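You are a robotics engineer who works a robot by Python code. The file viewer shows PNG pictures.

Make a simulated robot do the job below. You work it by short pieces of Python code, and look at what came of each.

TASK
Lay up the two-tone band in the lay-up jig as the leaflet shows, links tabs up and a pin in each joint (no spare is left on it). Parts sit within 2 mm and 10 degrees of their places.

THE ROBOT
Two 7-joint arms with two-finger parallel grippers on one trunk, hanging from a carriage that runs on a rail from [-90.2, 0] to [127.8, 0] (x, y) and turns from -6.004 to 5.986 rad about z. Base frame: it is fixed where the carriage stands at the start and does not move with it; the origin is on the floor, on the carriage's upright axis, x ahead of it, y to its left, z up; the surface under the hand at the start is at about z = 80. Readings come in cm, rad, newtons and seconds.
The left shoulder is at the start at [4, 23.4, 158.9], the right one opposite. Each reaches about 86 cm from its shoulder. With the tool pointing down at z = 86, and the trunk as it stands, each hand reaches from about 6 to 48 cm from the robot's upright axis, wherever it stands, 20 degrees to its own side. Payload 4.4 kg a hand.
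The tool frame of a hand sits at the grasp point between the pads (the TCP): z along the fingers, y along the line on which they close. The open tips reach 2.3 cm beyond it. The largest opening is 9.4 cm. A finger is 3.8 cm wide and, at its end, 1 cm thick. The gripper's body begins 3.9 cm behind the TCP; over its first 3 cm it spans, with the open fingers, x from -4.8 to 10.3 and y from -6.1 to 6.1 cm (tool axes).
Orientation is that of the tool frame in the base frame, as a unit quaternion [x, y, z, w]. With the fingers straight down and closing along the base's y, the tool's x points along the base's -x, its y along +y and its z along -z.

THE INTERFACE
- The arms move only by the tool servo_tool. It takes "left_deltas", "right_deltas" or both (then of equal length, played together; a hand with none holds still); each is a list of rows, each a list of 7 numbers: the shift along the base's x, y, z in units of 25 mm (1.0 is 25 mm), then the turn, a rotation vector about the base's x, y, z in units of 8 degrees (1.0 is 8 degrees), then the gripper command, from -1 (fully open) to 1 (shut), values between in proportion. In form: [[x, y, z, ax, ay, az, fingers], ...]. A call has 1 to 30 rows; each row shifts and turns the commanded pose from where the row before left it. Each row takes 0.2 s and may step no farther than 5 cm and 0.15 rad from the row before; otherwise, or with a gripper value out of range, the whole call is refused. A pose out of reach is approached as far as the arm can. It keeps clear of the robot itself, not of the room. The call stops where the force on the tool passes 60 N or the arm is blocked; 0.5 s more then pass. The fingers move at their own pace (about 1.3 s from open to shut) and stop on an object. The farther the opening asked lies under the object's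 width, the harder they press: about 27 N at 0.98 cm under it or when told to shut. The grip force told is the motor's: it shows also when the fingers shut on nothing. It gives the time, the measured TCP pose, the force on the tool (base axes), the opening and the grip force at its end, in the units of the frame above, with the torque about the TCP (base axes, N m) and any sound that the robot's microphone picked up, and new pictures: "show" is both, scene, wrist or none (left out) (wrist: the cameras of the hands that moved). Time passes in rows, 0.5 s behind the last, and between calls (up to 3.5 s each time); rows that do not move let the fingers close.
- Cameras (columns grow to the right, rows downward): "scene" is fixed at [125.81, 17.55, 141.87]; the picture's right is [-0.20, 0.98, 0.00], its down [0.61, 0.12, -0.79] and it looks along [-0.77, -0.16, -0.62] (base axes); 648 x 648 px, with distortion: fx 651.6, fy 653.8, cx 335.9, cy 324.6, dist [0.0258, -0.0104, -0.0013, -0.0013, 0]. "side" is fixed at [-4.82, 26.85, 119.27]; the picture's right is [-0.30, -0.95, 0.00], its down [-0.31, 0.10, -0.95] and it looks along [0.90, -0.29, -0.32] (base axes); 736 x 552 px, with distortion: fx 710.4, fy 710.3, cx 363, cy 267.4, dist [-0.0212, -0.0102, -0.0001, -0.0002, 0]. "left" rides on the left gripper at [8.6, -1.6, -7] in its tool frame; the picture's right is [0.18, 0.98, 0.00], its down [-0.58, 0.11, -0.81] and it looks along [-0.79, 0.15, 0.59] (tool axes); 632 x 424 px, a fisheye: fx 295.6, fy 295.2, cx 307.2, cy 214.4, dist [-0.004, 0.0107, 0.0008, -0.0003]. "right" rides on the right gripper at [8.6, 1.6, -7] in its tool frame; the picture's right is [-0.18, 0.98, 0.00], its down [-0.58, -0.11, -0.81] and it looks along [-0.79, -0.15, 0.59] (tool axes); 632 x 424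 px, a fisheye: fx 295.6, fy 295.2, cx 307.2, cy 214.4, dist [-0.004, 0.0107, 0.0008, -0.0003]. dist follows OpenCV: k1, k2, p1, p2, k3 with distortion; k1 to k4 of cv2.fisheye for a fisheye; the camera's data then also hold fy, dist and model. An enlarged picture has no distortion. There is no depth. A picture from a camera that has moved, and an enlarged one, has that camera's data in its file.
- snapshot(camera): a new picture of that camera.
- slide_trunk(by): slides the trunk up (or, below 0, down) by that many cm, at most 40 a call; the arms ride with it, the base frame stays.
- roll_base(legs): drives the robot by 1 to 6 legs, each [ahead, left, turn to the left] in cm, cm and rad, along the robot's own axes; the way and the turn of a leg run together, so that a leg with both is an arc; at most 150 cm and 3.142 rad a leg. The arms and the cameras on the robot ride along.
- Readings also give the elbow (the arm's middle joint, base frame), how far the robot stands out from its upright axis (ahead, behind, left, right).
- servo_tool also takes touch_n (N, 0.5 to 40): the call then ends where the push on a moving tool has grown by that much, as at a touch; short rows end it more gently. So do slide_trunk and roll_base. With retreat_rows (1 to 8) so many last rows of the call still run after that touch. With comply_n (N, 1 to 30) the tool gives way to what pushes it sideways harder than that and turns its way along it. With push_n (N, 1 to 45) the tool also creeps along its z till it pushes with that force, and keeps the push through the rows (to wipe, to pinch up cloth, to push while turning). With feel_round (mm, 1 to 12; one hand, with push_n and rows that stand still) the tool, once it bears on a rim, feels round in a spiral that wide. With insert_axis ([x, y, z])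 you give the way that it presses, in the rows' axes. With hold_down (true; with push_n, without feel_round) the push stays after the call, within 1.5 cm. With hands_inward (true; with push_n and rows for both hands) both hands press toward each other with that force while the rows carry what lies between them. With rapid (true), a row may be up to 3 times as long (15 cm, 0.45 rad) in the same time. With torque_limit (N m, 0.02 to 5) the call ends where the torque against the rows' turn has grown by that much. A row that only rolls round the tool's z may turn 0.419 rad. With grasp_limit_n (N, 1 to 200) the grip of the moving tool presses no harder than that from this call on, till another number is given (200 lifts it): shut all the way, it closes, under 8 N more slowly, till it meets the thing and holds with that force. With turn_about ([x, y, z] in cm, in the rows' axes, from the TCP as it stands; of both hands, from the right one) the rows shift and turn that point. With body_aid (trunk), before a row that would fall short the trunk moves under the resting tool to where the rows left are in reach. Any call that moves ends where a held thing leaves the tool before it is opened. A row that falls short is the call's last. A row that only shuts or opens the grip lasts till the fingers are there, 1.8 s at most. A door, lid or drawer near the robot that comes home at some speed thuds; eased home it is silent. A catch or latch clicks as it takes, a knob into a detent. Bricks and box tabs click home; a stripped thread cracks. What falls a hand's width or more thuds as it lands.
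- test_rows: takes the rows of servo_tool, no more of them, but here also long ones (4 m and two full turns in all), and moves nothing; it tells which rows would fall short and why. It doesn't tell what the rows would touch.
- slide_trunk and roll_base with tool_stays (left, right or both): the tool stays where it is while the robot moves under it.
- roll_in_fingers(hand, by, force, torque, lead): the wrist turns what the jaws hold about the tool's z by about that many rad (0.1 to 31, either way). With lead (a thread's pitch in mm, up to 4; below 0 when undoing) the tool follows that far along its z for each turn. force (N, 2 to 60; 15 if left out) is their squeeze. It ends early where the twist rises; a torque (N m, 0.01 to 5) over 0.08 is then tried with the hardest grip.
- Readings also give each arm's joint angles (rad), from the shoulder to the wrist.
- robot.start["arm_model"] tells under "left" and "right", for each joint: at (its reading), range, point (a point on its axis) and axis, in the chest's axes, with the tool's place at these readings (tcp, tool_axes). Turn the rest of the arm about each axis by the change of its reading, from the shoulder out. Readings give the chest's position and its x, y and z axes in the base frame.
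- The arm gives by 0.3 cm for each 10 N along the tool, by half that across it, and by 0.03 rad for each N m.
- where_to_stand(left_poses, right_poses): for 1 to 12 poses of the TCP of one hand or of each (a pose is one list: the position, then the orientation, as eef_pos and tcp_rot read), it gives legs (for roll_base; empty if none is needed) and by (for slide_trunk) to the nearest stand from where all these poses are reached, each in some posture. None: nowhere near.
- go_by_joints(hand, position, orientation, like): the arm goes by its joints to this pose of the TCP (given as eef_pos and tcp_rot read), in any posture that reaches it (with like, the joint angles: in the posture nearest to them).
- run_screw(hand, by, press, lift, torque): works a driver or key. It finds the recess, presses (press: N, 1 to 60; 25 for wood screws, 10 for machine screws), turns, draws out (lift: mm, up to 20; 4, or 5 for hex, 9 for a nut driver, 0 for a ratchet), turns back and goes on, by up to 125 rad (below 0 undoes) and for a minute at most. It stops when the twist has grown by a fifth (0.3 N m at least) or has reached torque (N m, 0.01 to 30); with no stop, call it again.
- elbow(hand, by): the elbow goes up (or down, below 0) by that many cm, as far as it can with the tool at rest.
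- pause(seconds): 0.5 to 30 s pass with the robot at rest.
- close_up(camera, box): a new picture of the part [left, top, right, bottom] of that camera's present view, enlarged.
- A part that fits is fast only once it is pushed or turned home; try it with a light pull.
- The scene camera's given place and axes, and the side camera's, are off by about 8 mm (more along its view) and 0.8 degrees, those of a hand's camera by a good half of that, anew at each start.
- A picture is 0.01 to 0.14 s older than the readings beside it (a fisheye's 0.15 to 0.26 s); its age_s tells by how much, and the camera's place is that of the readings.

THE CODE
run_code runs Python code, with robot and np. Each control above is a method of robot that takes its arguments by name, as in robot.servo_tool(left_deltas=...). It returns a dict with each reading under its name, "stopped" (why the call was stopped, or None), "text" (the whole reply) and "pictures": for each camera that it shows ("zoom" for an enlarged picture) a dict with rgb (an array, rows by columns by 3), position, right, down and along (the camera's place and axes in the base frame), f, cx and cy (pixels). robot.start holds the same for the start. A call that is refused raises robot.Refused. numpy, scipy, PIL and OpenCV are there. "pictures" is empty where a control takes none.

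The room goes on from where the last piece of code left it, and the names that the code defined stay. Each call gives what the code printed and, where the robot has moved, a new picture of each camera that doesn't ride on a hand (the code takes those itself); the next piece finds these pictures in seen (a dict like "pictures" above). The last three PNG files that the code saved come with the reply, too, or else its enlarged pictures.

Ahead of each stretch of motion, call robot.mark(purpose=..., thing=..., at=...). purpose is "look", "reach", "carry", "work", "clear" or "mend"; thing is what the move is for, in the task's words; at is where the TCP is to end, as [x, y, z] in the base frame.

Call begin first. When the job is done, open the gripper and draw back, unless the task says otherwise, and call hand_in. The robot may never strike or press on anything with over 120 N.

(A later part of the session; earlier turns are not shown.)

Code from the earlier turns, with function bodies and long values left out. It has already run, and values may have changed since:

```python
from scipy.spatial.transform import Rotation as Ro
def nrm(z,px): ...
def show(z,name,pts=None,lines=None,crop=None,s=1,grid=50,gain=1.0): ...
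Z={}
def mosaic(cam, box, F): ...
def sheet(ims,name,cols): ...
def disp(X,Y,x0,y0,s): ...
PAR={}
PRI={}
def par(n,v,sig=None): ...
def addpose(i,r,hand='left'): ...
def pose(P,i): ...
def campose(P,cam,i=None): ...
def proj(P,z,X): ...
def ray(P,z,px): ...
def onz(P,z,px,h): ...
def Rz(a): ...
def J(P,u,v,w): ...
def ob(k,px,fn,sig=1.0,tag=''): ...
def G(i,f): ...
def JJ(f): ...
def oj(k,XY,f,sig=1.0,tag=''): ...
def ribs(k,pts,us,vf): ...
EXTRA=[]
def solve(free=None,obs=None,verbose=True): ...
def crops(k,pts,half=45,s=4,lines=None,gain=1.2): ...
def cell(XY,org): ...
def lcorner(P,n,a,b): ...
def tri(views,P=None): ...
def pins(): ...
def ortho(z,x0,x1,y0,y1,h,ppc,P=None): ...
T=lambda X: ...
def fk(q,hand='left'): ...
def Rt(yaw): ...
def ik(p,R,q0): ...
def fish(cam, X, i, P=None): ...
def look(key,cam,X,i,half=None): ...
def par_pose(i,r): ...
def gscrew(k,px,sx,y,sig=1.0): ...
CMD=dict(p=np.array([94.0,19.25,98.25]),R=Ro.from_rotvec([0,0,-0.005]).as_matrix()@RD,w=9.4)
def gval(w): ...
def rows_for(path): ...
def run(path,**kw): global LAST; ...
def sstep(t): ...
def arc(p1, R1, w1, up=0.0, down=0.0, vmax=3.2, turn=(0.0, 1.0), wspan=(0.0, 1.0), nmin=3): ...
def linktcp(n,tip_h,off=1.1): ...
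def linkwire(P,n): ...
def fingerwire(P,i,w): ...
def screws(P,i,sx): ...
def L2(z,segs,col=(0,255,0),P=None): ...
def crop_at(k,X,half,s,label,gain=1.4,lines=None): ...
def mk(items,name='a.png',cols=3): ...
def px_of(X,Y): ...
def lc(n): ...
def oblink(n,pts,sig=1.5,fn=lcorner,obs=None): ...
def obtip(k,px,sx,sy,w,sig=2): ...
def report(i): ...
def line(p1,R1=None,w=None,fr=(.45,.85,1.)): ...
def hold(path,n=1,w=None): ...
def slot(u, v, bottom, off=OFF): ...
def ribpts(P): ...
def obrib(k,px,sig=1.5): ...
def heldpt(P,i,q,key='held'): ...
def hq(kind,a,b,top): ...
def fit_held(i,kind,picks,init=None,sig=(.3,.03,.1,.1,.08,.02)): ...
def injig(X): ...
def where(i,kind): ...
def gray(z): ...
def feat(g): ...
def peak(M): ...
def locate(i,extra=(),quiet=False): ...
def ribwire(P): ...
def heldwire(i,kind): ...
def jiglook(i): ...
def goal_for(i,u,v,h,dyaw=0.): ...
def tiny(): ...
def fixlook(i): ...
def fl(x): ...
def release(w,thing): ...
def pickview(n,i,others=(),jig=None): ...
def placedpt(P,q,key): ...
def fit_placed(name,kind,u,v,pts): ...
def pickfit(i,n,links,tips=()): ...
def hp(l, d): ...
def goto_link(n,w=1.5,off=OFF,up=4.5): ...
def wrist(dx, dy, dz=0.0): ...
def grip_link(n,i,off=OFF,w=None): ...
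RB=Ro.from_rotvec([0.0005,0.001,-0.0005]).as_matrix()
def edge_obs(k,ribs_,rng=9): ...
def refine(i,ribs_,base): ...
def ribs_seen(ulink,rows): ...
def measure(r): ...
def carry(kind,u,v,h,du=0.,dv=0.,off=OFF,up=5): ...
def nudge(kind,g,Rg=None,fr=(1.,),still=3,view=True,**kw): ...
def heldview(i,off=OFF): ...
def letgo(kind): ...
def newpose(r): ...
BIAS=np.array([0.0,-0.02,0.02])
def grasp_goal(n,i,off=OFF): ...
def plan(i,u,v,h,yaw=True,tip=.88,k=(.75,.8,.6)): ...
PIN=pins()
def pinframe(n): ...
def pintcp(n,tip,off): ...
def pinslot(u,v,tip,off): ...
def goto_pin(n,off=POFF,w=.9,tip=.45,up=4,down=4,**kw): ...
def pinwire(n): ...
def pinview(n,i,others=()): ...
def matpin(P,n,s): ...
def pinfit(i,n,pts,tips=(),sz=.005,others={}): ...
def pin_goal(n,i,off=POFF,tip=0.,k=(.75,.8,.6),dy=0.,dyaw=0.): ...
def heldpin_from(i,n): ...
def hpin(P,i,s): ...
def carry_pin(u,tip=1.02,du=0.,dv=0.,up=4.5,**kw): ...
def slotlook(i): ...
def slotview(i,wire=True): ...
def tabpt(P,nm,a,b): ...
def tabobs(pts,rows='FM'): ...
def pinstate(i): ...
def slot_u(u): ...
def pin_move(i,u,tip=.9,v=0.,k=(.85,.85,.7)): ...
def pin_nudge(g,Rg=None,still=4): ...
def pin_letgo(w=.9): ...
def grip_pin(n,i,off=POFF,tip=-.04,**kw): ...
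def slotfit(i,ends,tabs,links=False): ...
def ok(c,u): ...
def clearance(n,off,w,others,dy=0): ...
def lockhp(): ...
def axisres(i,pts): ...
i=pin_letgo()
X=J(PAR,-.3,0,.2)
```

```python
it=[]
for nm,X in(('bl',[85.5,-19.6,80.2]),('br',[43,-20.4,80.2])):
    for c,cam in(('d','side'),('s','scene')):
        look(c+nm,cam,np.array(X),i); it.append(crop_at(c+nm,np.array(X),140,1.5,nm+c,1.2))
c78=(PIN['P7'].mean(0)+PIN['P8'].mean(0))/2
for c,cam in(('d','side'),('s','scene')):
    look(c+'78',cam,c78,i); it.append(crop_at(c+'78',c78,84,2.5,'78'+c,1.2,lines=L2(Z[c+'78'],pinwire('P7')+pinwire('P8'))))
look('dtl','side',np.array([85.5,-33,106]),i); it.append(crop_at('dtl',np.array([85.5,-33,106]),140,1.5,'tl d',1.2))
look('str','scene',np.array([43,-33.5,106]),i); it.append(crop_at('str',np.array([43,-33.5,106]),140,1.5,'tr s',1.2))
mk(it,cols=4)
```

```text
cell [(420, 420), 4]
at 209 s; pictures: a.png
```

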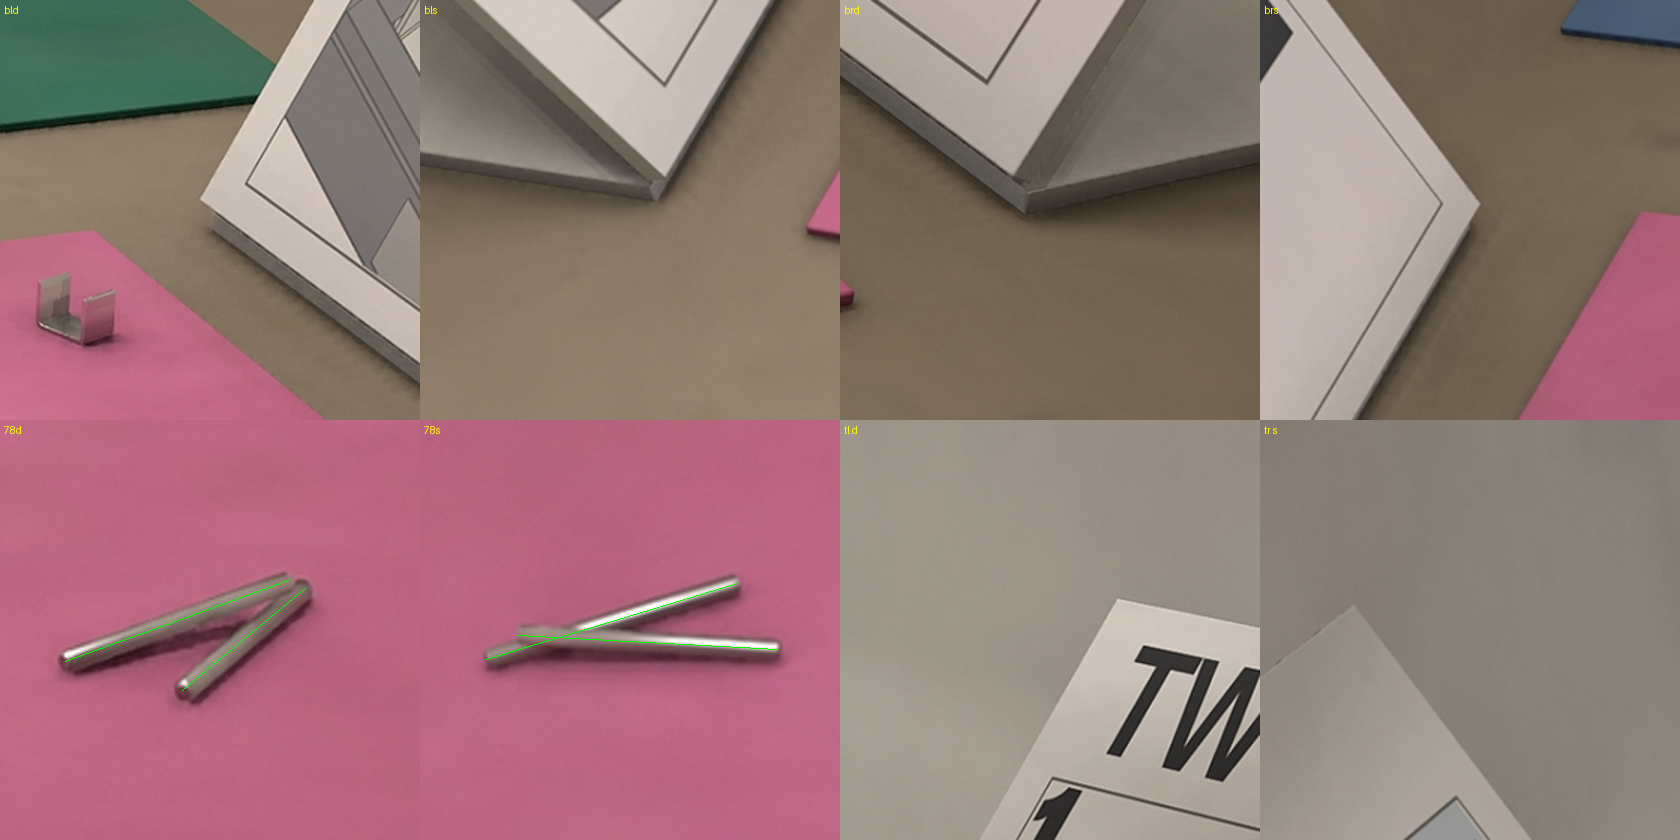

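```python
def T2(*XYs): return tri([(Z[px_of(*q)[0]],px_of(*q)[1]) for q in XYs])[0]
bl=T2((200,199),(665,179)); br=T2((1013,175),(1480,204)); e=(bl-br)/np.linalg.norm(bl-br)
def rayof(XY):
    k,px=px_of(*XY); z=Z[k]; t,Rc=campose(PAR,z['cam'],z['pose']); return t,Rc@np.r_[(px-(z['cx'],z['cy']))/z['f'],1]
t,d=rayof((1118,599)); tl=t+d*((bl-t)@e)/(d@e); t,d=rayof((1354,605)); tr=t+d*((br-t)@e)/(d@e)
print(bl,br,tl,tr)
nL=np.cross(e,(tl-bl+tr-br)/2); nL/=np.linalg.norm(nL); nL*=np.sign(nL[1]); print('normal',nL)
p,R=pose(PAR,i)
BOX={'rail':(-2.75,2.75,-5.3,5.3,-6.0,-3.9),'body':(-2.9,2.9,-5.0,5.0,-10.5,-6),'back':(-4.8,-2.7,-1.6,1.6,-10,-5.3)}
def boxsegs(b,p,R):
    import itertools
    V=list(itertools.product(b[0:2],b[2:4],b[4:6])); return [(p+R@np.array(a),p+R@np.array(c)) for a in V for c in V if a<c and sum(x!=y for x,y in zip(a,c))==1]
segs=sum([boxsegs(b,p,R) for b in BOX.values()],[])
it=[]
for c,cam in(('d','side'),('s','scene')):
    look(c+'B',cam,p+[0,0,6],i,85); it.append(crop_at(c+'B',p+[0,0,6],270,1.5,c,1.5,lines=L2(Z[c+'B'],segs)))
mk(it,cols=2)
def leafgap(p,R,full=False):
    import itertools
    B=[(-4.8,10.3,-6.1,6.1,-7,-3.9)] if full else [(-2.8,2.8,-6.1,6.1,-6.0,-3.9),BOX['back'],(-1.9,1.9,-1.8,1.8,0,2.3)]
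    return min(float((p+R@np.array(v)-bl)@nL) for b in B for v in itertools.product(b[0:2],b[2:4],b[4:6]))
for m in('P7','P1','P0'):
    for off in(1.8,1.3,-1.8): print(m,off,round(leafgap(*pintcp(m,0,off)),2),round(leafgap(*pintcp(m,0,off),True),2))
```

```text
[ 85.1921 -19.2231  80.5427] [ 43.2634 -20.0678  80.5542] [ 85.5011 -34.2099 106.4584] [ 43.5721 -35.0426 106.4788]
normal [-0.0173  0.8656  0.5005]
cell [(810, 810), 2]
P7 1.8 1.56 0.45
P7 1.3 1.91 0.8
P7 -1.8 4.09 2.98
P1 1.8 -0.08 -0.65
P1 1.3 0.32 -0.25
P1 -1.8 2.83 2.26
P0 1.8 -0.56 -1.78
P0 1.3 -0.25 -1.47
P0 -1.8 1.65 0.43
at 209 s; pictures: a.png
```

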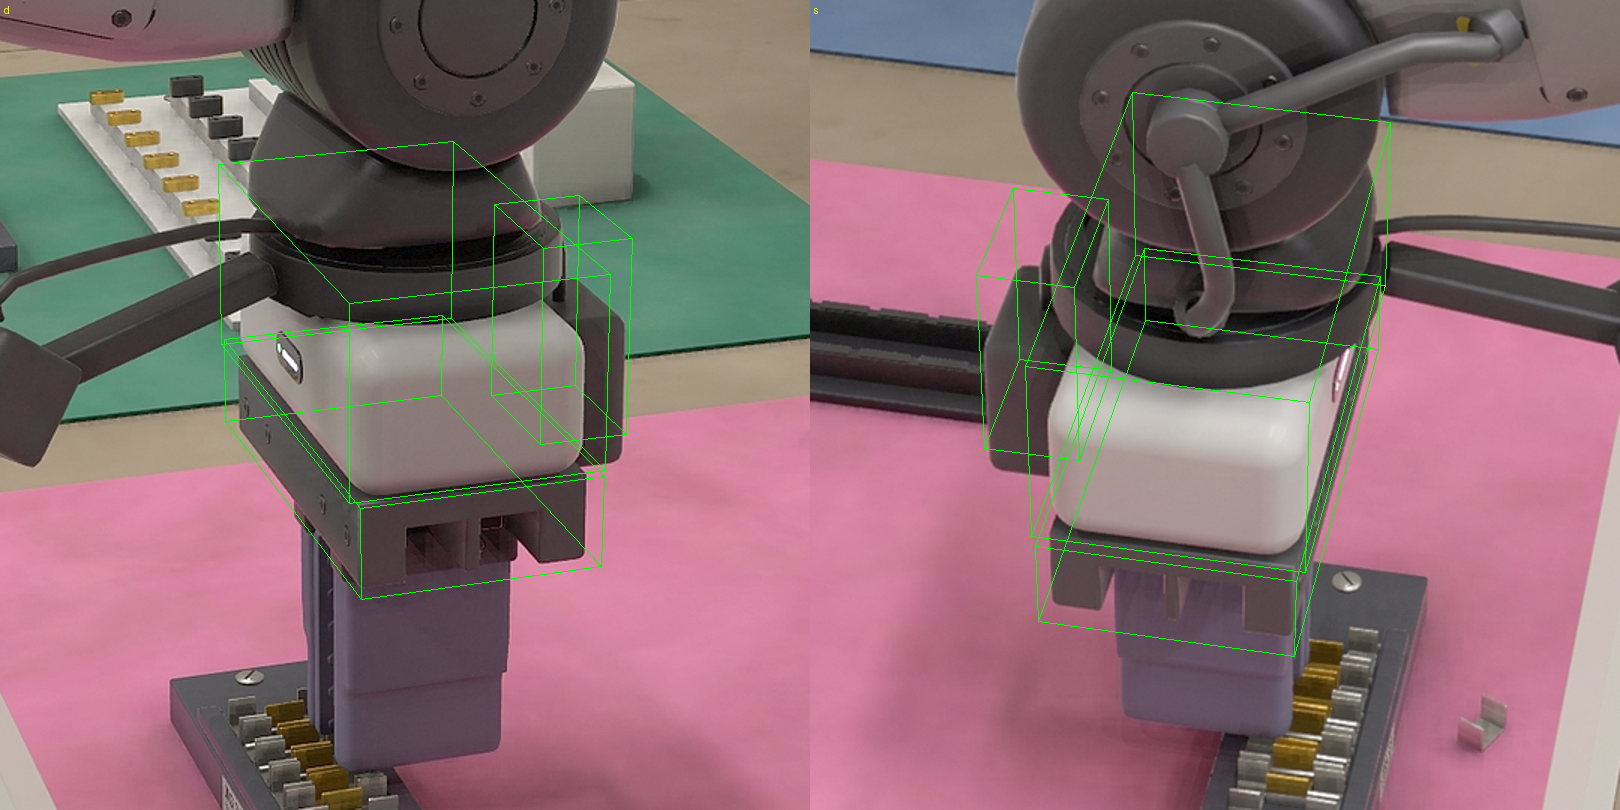

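```python
def endgrip(n,overlap,theta,tip,back=0.):
    c,a=pinframe(n); d=np.array([np.cos(a),np.sin(a)]); b=a-theta; x=np.array([np.cos(b),np.sin(b)])
    m=c[:2]+(1.16-overlap/2)*d; return np.r_[m+(1.86-overlap/2+back)*x,PAR['zmat'][0]+2.3+tip],Rt(b-np.pi)
n='P8'; TH=np.radians(10)
p,R=endgrip(n,.52,TH,0); print(p,[np.round(R.T@(e-p),2) for m in('P8','P7') for e in PIN[m]])
p1,R1=endgrip(n,.52,TH,.5,.3)
path=hold(arc(p1-BIAS,RB.T@R1,.8,up=4,down=3.5,turn=(.1,.85),wspan=(.3,1)),3)
print(robot.test_rows(left_deltas=rows_for(path))['text'])
robot.mark(purpose="reach",thing="pin",at=fl(p))
r=run(path); i=newpose(r)
def backview(i,X,segs=()):
    p,R=pose(PAR,i); T=p+R@[0,0,2.3]; fw=fingerwire(PAR,i,LAST['left_width'])
    look('d%d'%i,'side',T+[0,-1,.5],i); look('s%d'%i,'scene',T+[0,-1,.5],i); look('l%d'%i,'left',X,i,70)
    it=[crop_at(k+str(i),T+[0,-1,.3],186,2.25,k,1.3,lines=L2(Z[k+str(i)],fw)) for k in'ds']
    it.append(crop_at('l%d'%i,X,210,2,'l',1.2,lines=L2(Z['l%d'%i],list(segs))))
    mk(it,cols=2)
backview(i,PIN['P8'][1],pinwire('P7')+pinwire('P8'))
```

```text
[ 65.1347 -10.6382  82.5059] [array([-3.62,  0.36,  2.04]), array([-1.35, -0.04,  2.22]), array([-3.88,  0.52,  2.23]), array([-1.98, -0.82,  2.22])]
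every row is in reach
t 211.2 cmd [ 65.13 -10.32  82.99] read-cmd [ 0.12 -0.08 -0.13] [ 0.002 -0.003  0.003] w 0.74 gf 0.1 F [-0.1, 0.5, 0.1] chest [40.63, -0.01, 145.17] elb [60.39, 19.52, 111.24]  
cell [(840, 840), 2]
at 211 s; pictures: scene, side, a.png
```

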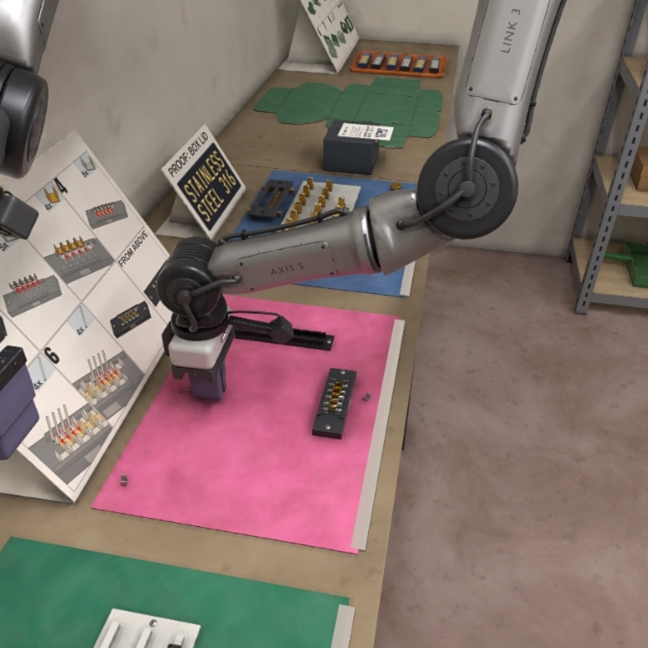

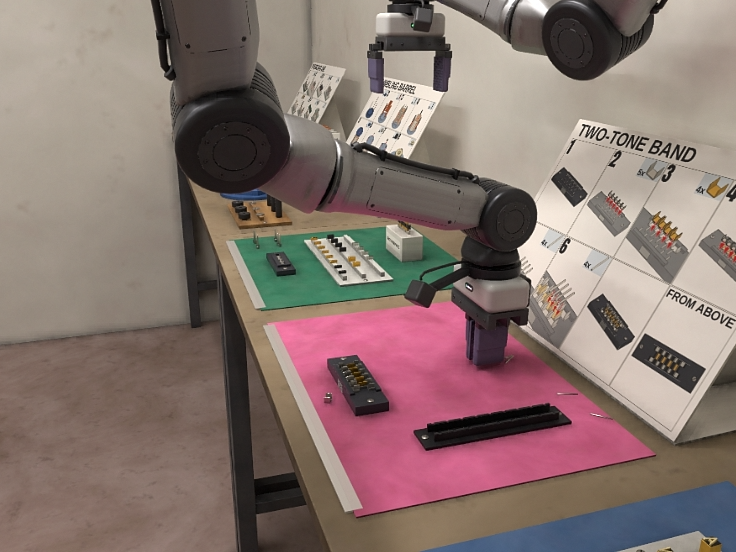

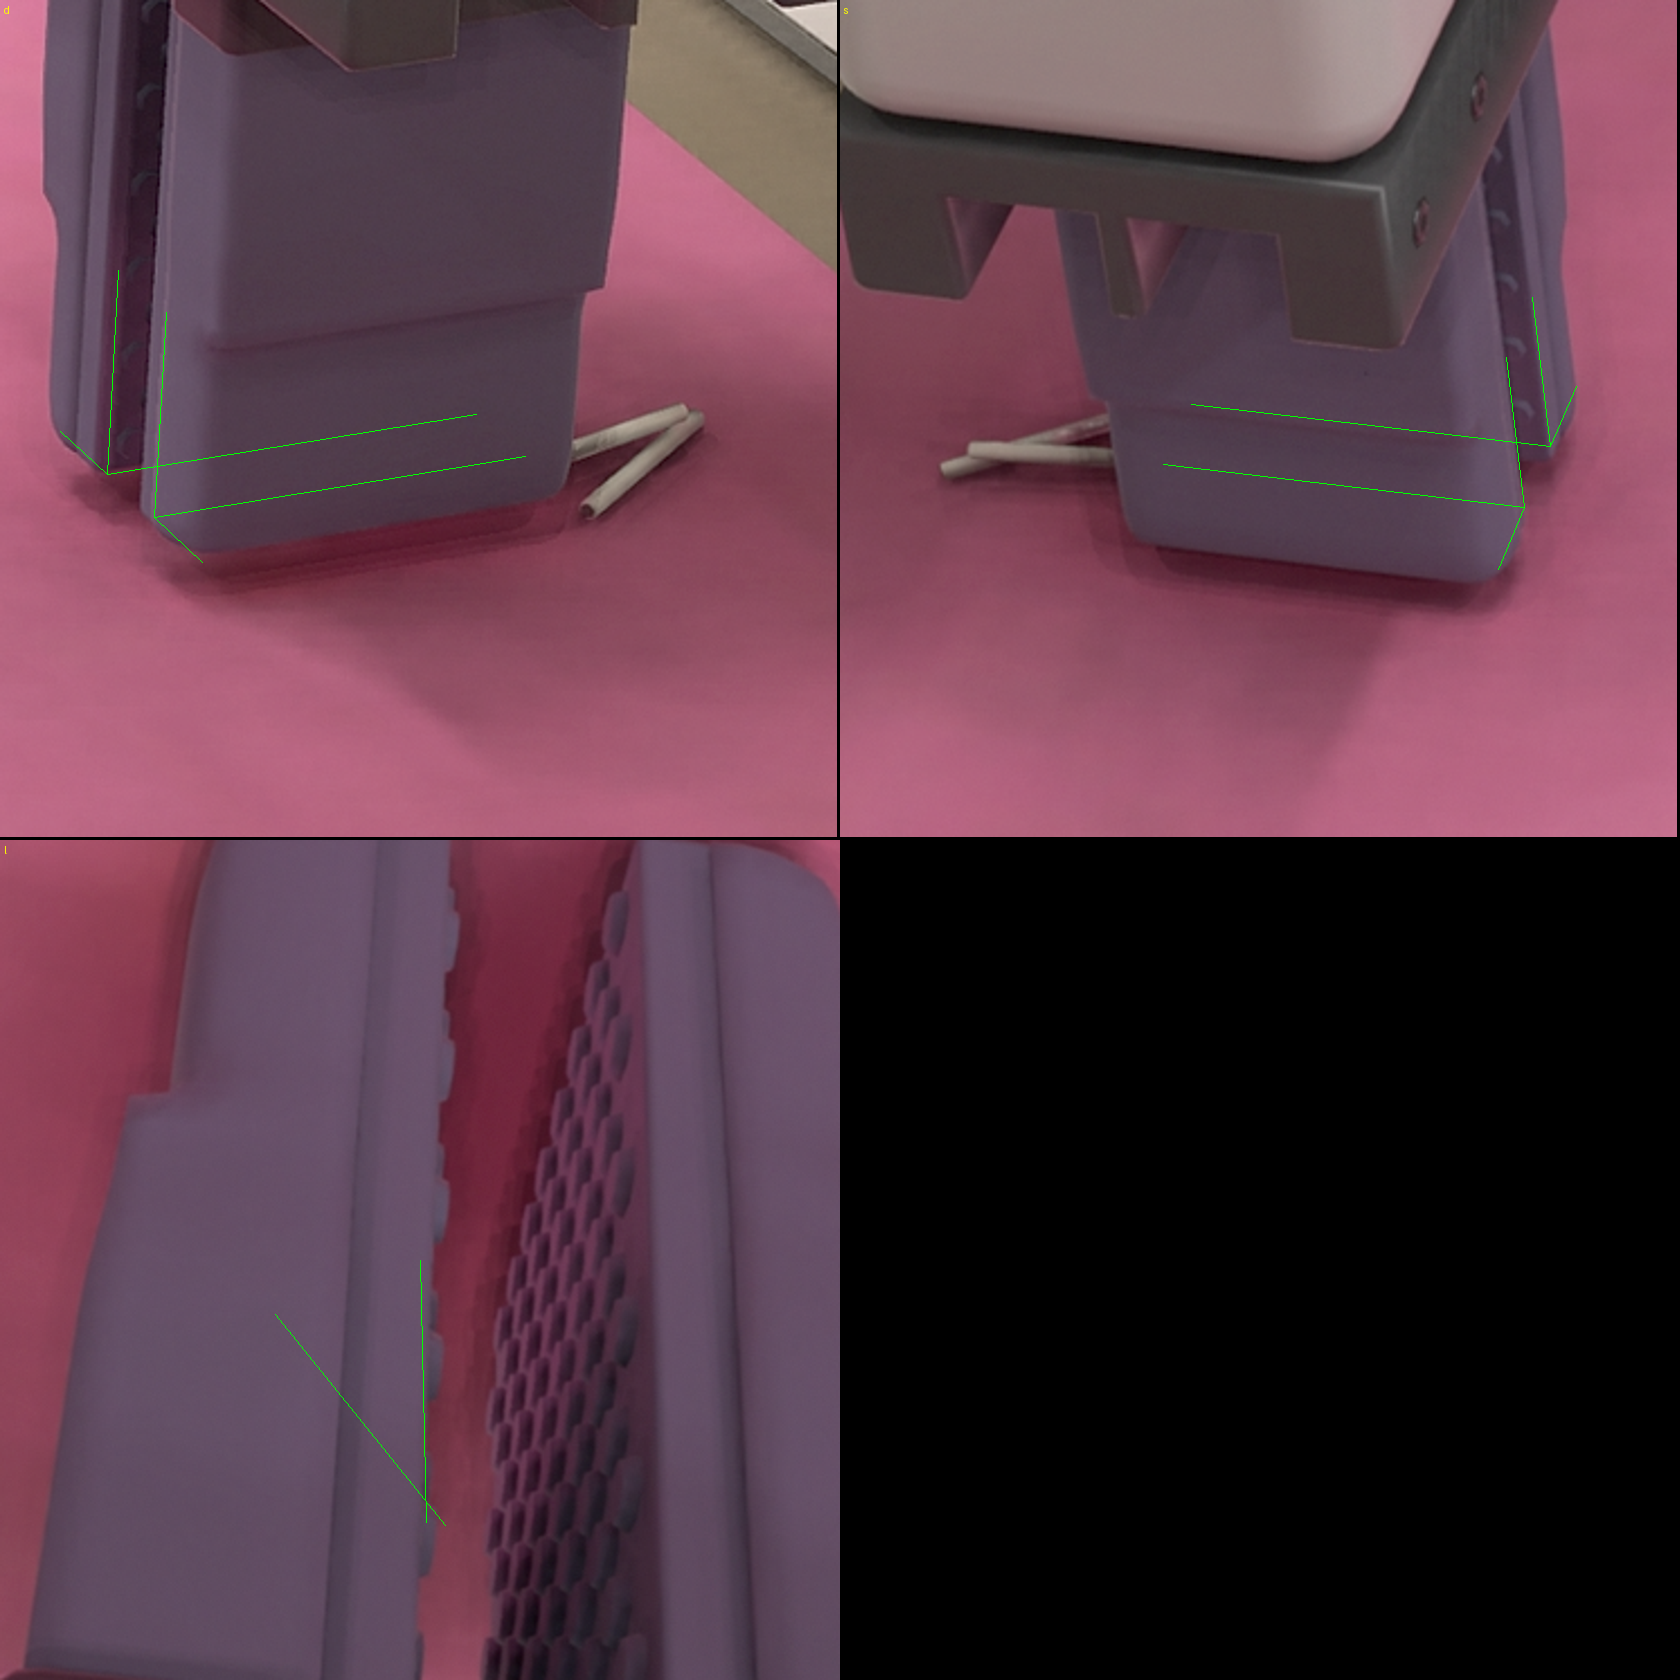

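```python
p,R=pose(PAR,i); T=p+R@[1.86,0,2.3]
it=[crop_at(k+str(i),T+[0,0,.2],56,7.5,k,1.8) for k in'ds']
mk(it,cols=2)
```

```text
cell [(840, 840), 2]
at 211 s; pictures: a.png
```

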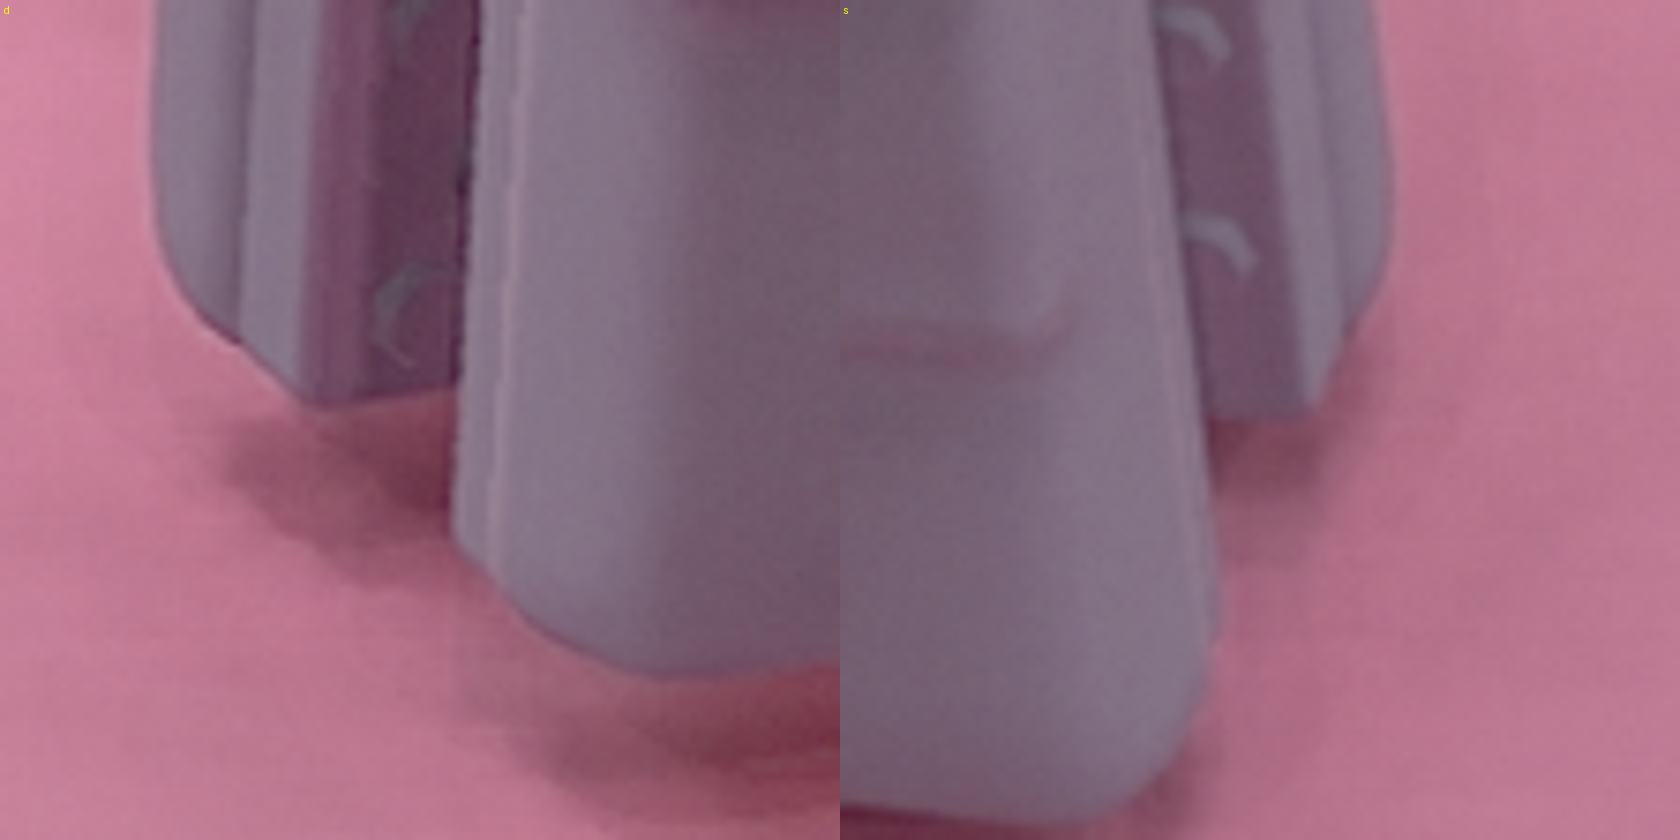

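```python
def tipfit(i,tips):
    w=LAST['left_width']; obs=[]
    for XY,sx,sy in tips:
        k,px=px_of(*XY); obs.append((k,px,G(i,lambda p,sx=sx,sy=sy:(sx*p['xt'],sy*(p['yp']-4.705+w/2),p['zt'])),1.,'tip'))
    SD=solve(['dp_%d'%i],obs); report(i); print(SD['dp_%d'%i][:3])
tipfit(i,[((303,407),1,1),((452,545),1,-1),((1310,420),1,-1),((1222,622),1,1)])
p,R=pose(PAR,i); print([np.round(R.T@(e-p),2) for m in('P8','P7') for e in PIN[m]])
goal,Rg=endgrip(n,.52,TH,-.02); o=p-CMD['p']; k=np.array([.75,.8,.6]); g=goal-(k*o+(1-k)*np.array([.05,-.05,.03])); print(g-CMD['p']); tiny()
```

```text
tip/d107 0.4; tip/s107 0.2
pose [ 65.2916 -10.294   82.9815] minus cmd [ 0.166   0.0243 -0.0044] rot [ 0.002  -0.0034  0.0029] tip over mat 0.476
[0.0175 0.0129 0.0135]
[array([-3.97,  0.16,  2.51]), array([-1.69, -0.23,  2.69]), array([-4.23,  0.32,  2.7 ]), array([-2.32, -1.  ,  2.69])]
[-0.1279 -0.3293 -0.5094]
at 211 s; pictures: a.png
```

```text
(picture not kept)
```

```python
d=g-CMD['p']; path=[(CMD['p']+d*np.array([.9,.4,.8]),CMD['R'],CMD['w']),(g,CMD['R'],CMD['w'])]
r=run(hold(hold(path,1),1,w=0.),grasp_limit_n=6); print(r.get('left_mean force')); i=newpose(r); backview(i,PIN['P8'][1])
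```

```text
t 212.5 cmd [ 65.   -10.65  82.48] read-cmd [0.07 0.07 0.06] [ 0.003 -0.002  0.   ] w 0.11 gf 6.3 F [-2.4, 2.9, 3.8] chest [40.61, 0.02, 145.17] elb [60.4, 19.18, 111.13]  
[-0.62, 4.09, 4.74]
cell [(840, 840), 2]
at 213 s; pictures: scene, side, a.png
```

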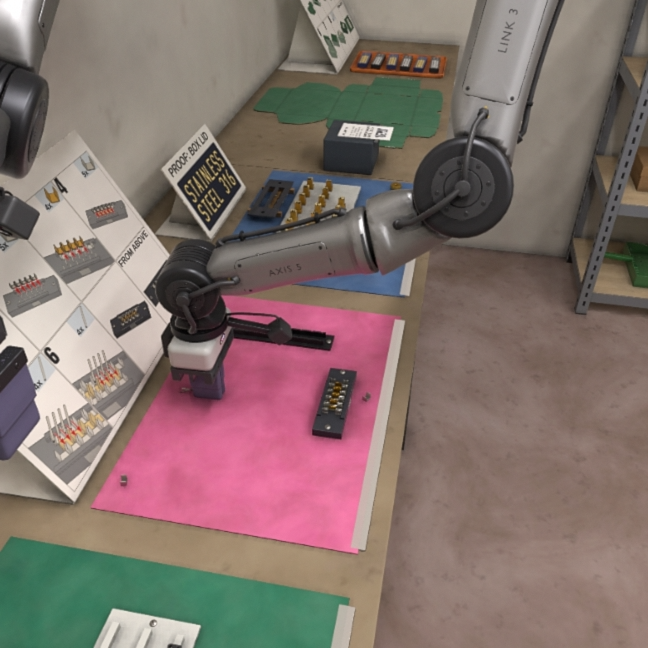

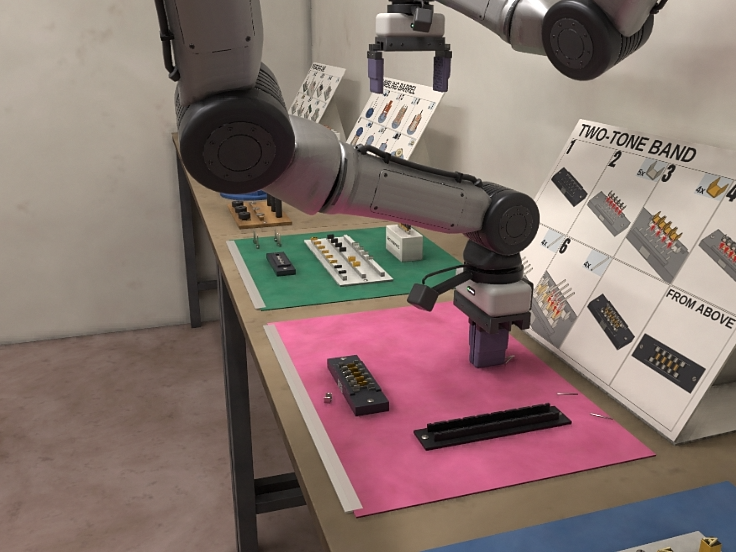

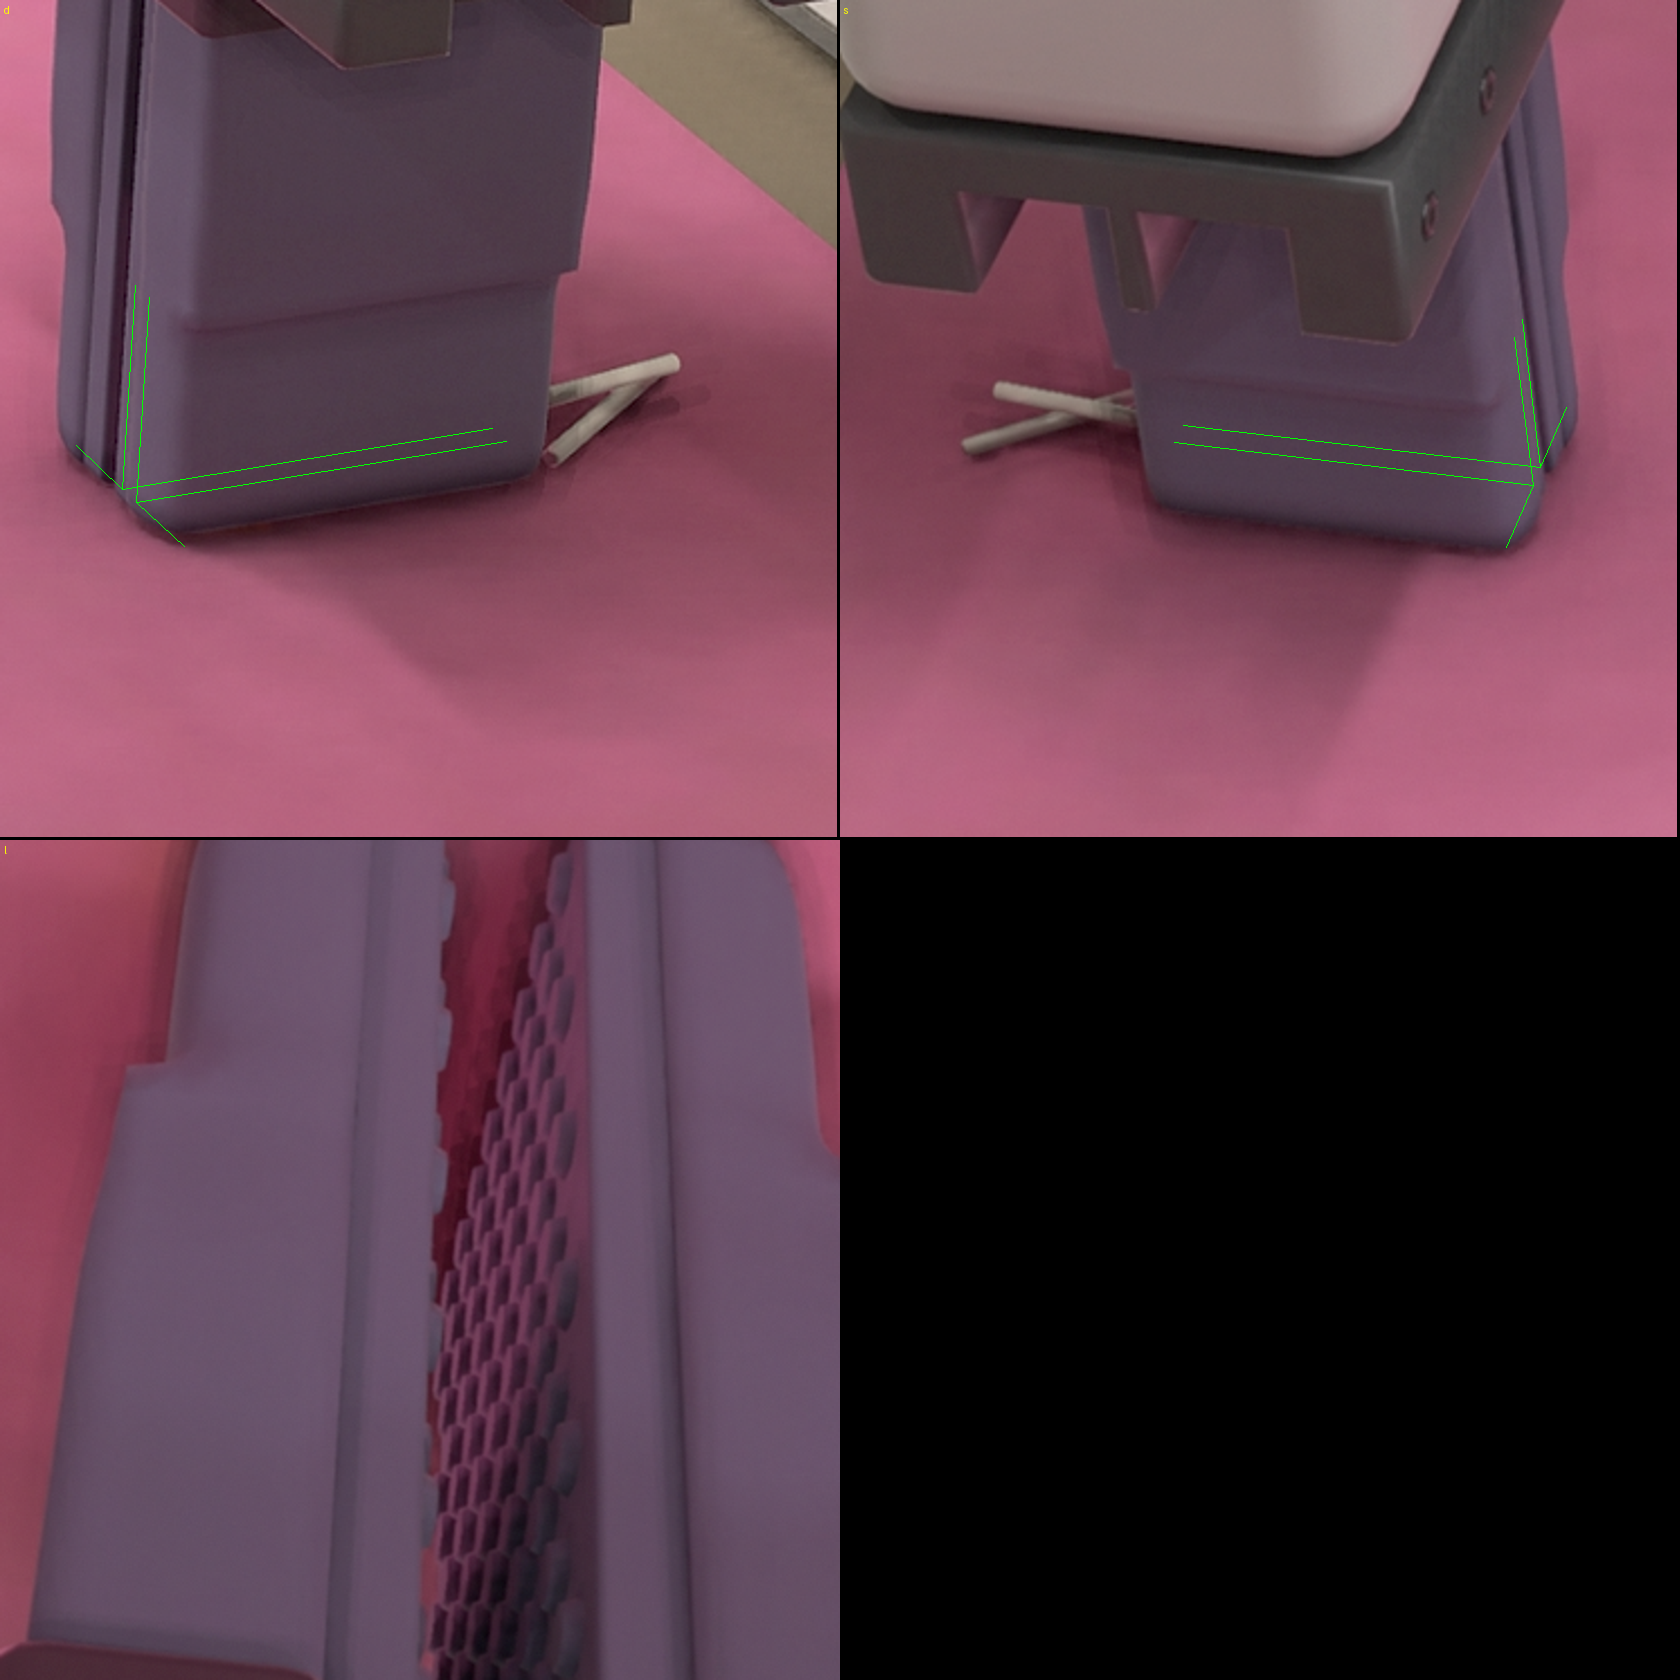

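```python
tipfit(i,[((103,484),1,1),((1551,476),1,-1),((1543,493),1,1)])
par('hp',[-2.6,0,2.1,0,.1],np.array([.2,.02,.2,.03,.1])); obs=[]
for XY in[(676,362),(997,388)]:
    k,px=px_of(*XY); obs.append((k,px,lambda P:hpin(P,i,-1),.6,'pin'))
EXTRA.append(axisres(i,[(552,395),(1135,415)])); SD=solve(['hp'],obs); EXTRA.clear(); print(PAR['hp'],SD['hp'],hpin(PAR,i,-1),hpin(PAR,i,1))
print('P7',T2((550,460),(550,460)) if False else '', T2((676,362),(997,388))); tiny()
```

```text
tip/d108 0.3; tip/s108 0.2
pose [ 65.0981 -10.529   82.5142] minus cmd [0.1003 0.1186 0.0376] rot [ 0.0037 -0.002   0.0003] tip over mat 0.008
[0.0196 0.0146 0.0164]
pin/d108 0.1; pin/s108 0.2
[-2.6562 -0.0251  2.0265  0.003   0.1029] [0.0101 0.0111 0.0104 0.0127 0.0125] [ 65.1931 -14.3321  80.5946] [ 65.1294 -12.0244  80.3642]
P7  [ 65.1912 -14.3322  80.5953]
at 213 s; pictures: a.png
```

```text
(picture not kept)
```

```python
PRI['hp']=(PAR['hp'].copy(),np.array([.03,.015,.03,.012,.02]))
def lowtip(p,R): return min(injig(p+R@np.array([sx*1.86,0,2.3]))[2] for sx in(1,-1))
def carry_pin2(u,tip=.98,du=0.,dv=0.,up=4.5,**kw):
    q=PAR['hp']; R=Rt(-np.pi/2)@Ro.from_rotvec([0,np.arctan(q[4]) if abs(q[4])>.03 else 0,0]).as_matrix()
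    p=J(PAR,u,0,1)-R@q[:3]; p[2]+=tip-lowtip(p,R)
    robot.mark(purpose="carry",thing="pin",at=fl(p-[0,0,tip-.9]))
    r=run(hold(arc(p+[du,dv,0]-BIAS,RB.T@R,CMD['w'],up=up,down=3.5,turn=(.1,.85)),3),**kw); return newpose(r)
def slotview2(i):
    X=hpin(PAR,i,-.2); look('l%d'%i,'left',X+[0,0,-.3],i,60); look('d%d'%i,'side',X+[0,0,1.],i); look('s%d'%i,'scene',X+[0,0,1],i)
    it=[crop_at('l%d'%i,X+[0,.6,-.3],210,2,'l',1.4)]
    for k in'ds': it.append(crop_at(k+str(i),X+[0,0,0],70,6,k,1.6))
    mk(it,cols=2)
i=carry_pin2(slot_u(-.9),du=-.1,dv=.08); slotview2(i)
```

```text
t 215.4 cmd [62.87  9.11 84.83] read-cmd [ 0.03 -0.12 -0.07] [ 0.003 -0.002 -0.005] w 0.13 gf 6.7 F [-0.3, 0.4, 1.0] chest [40.63, -0.01, 145.18] elb [59.91, 37.37, 113.61]  
cell [(840, 840), 2]
at 215 s; pictures: scene, side, a.png
```

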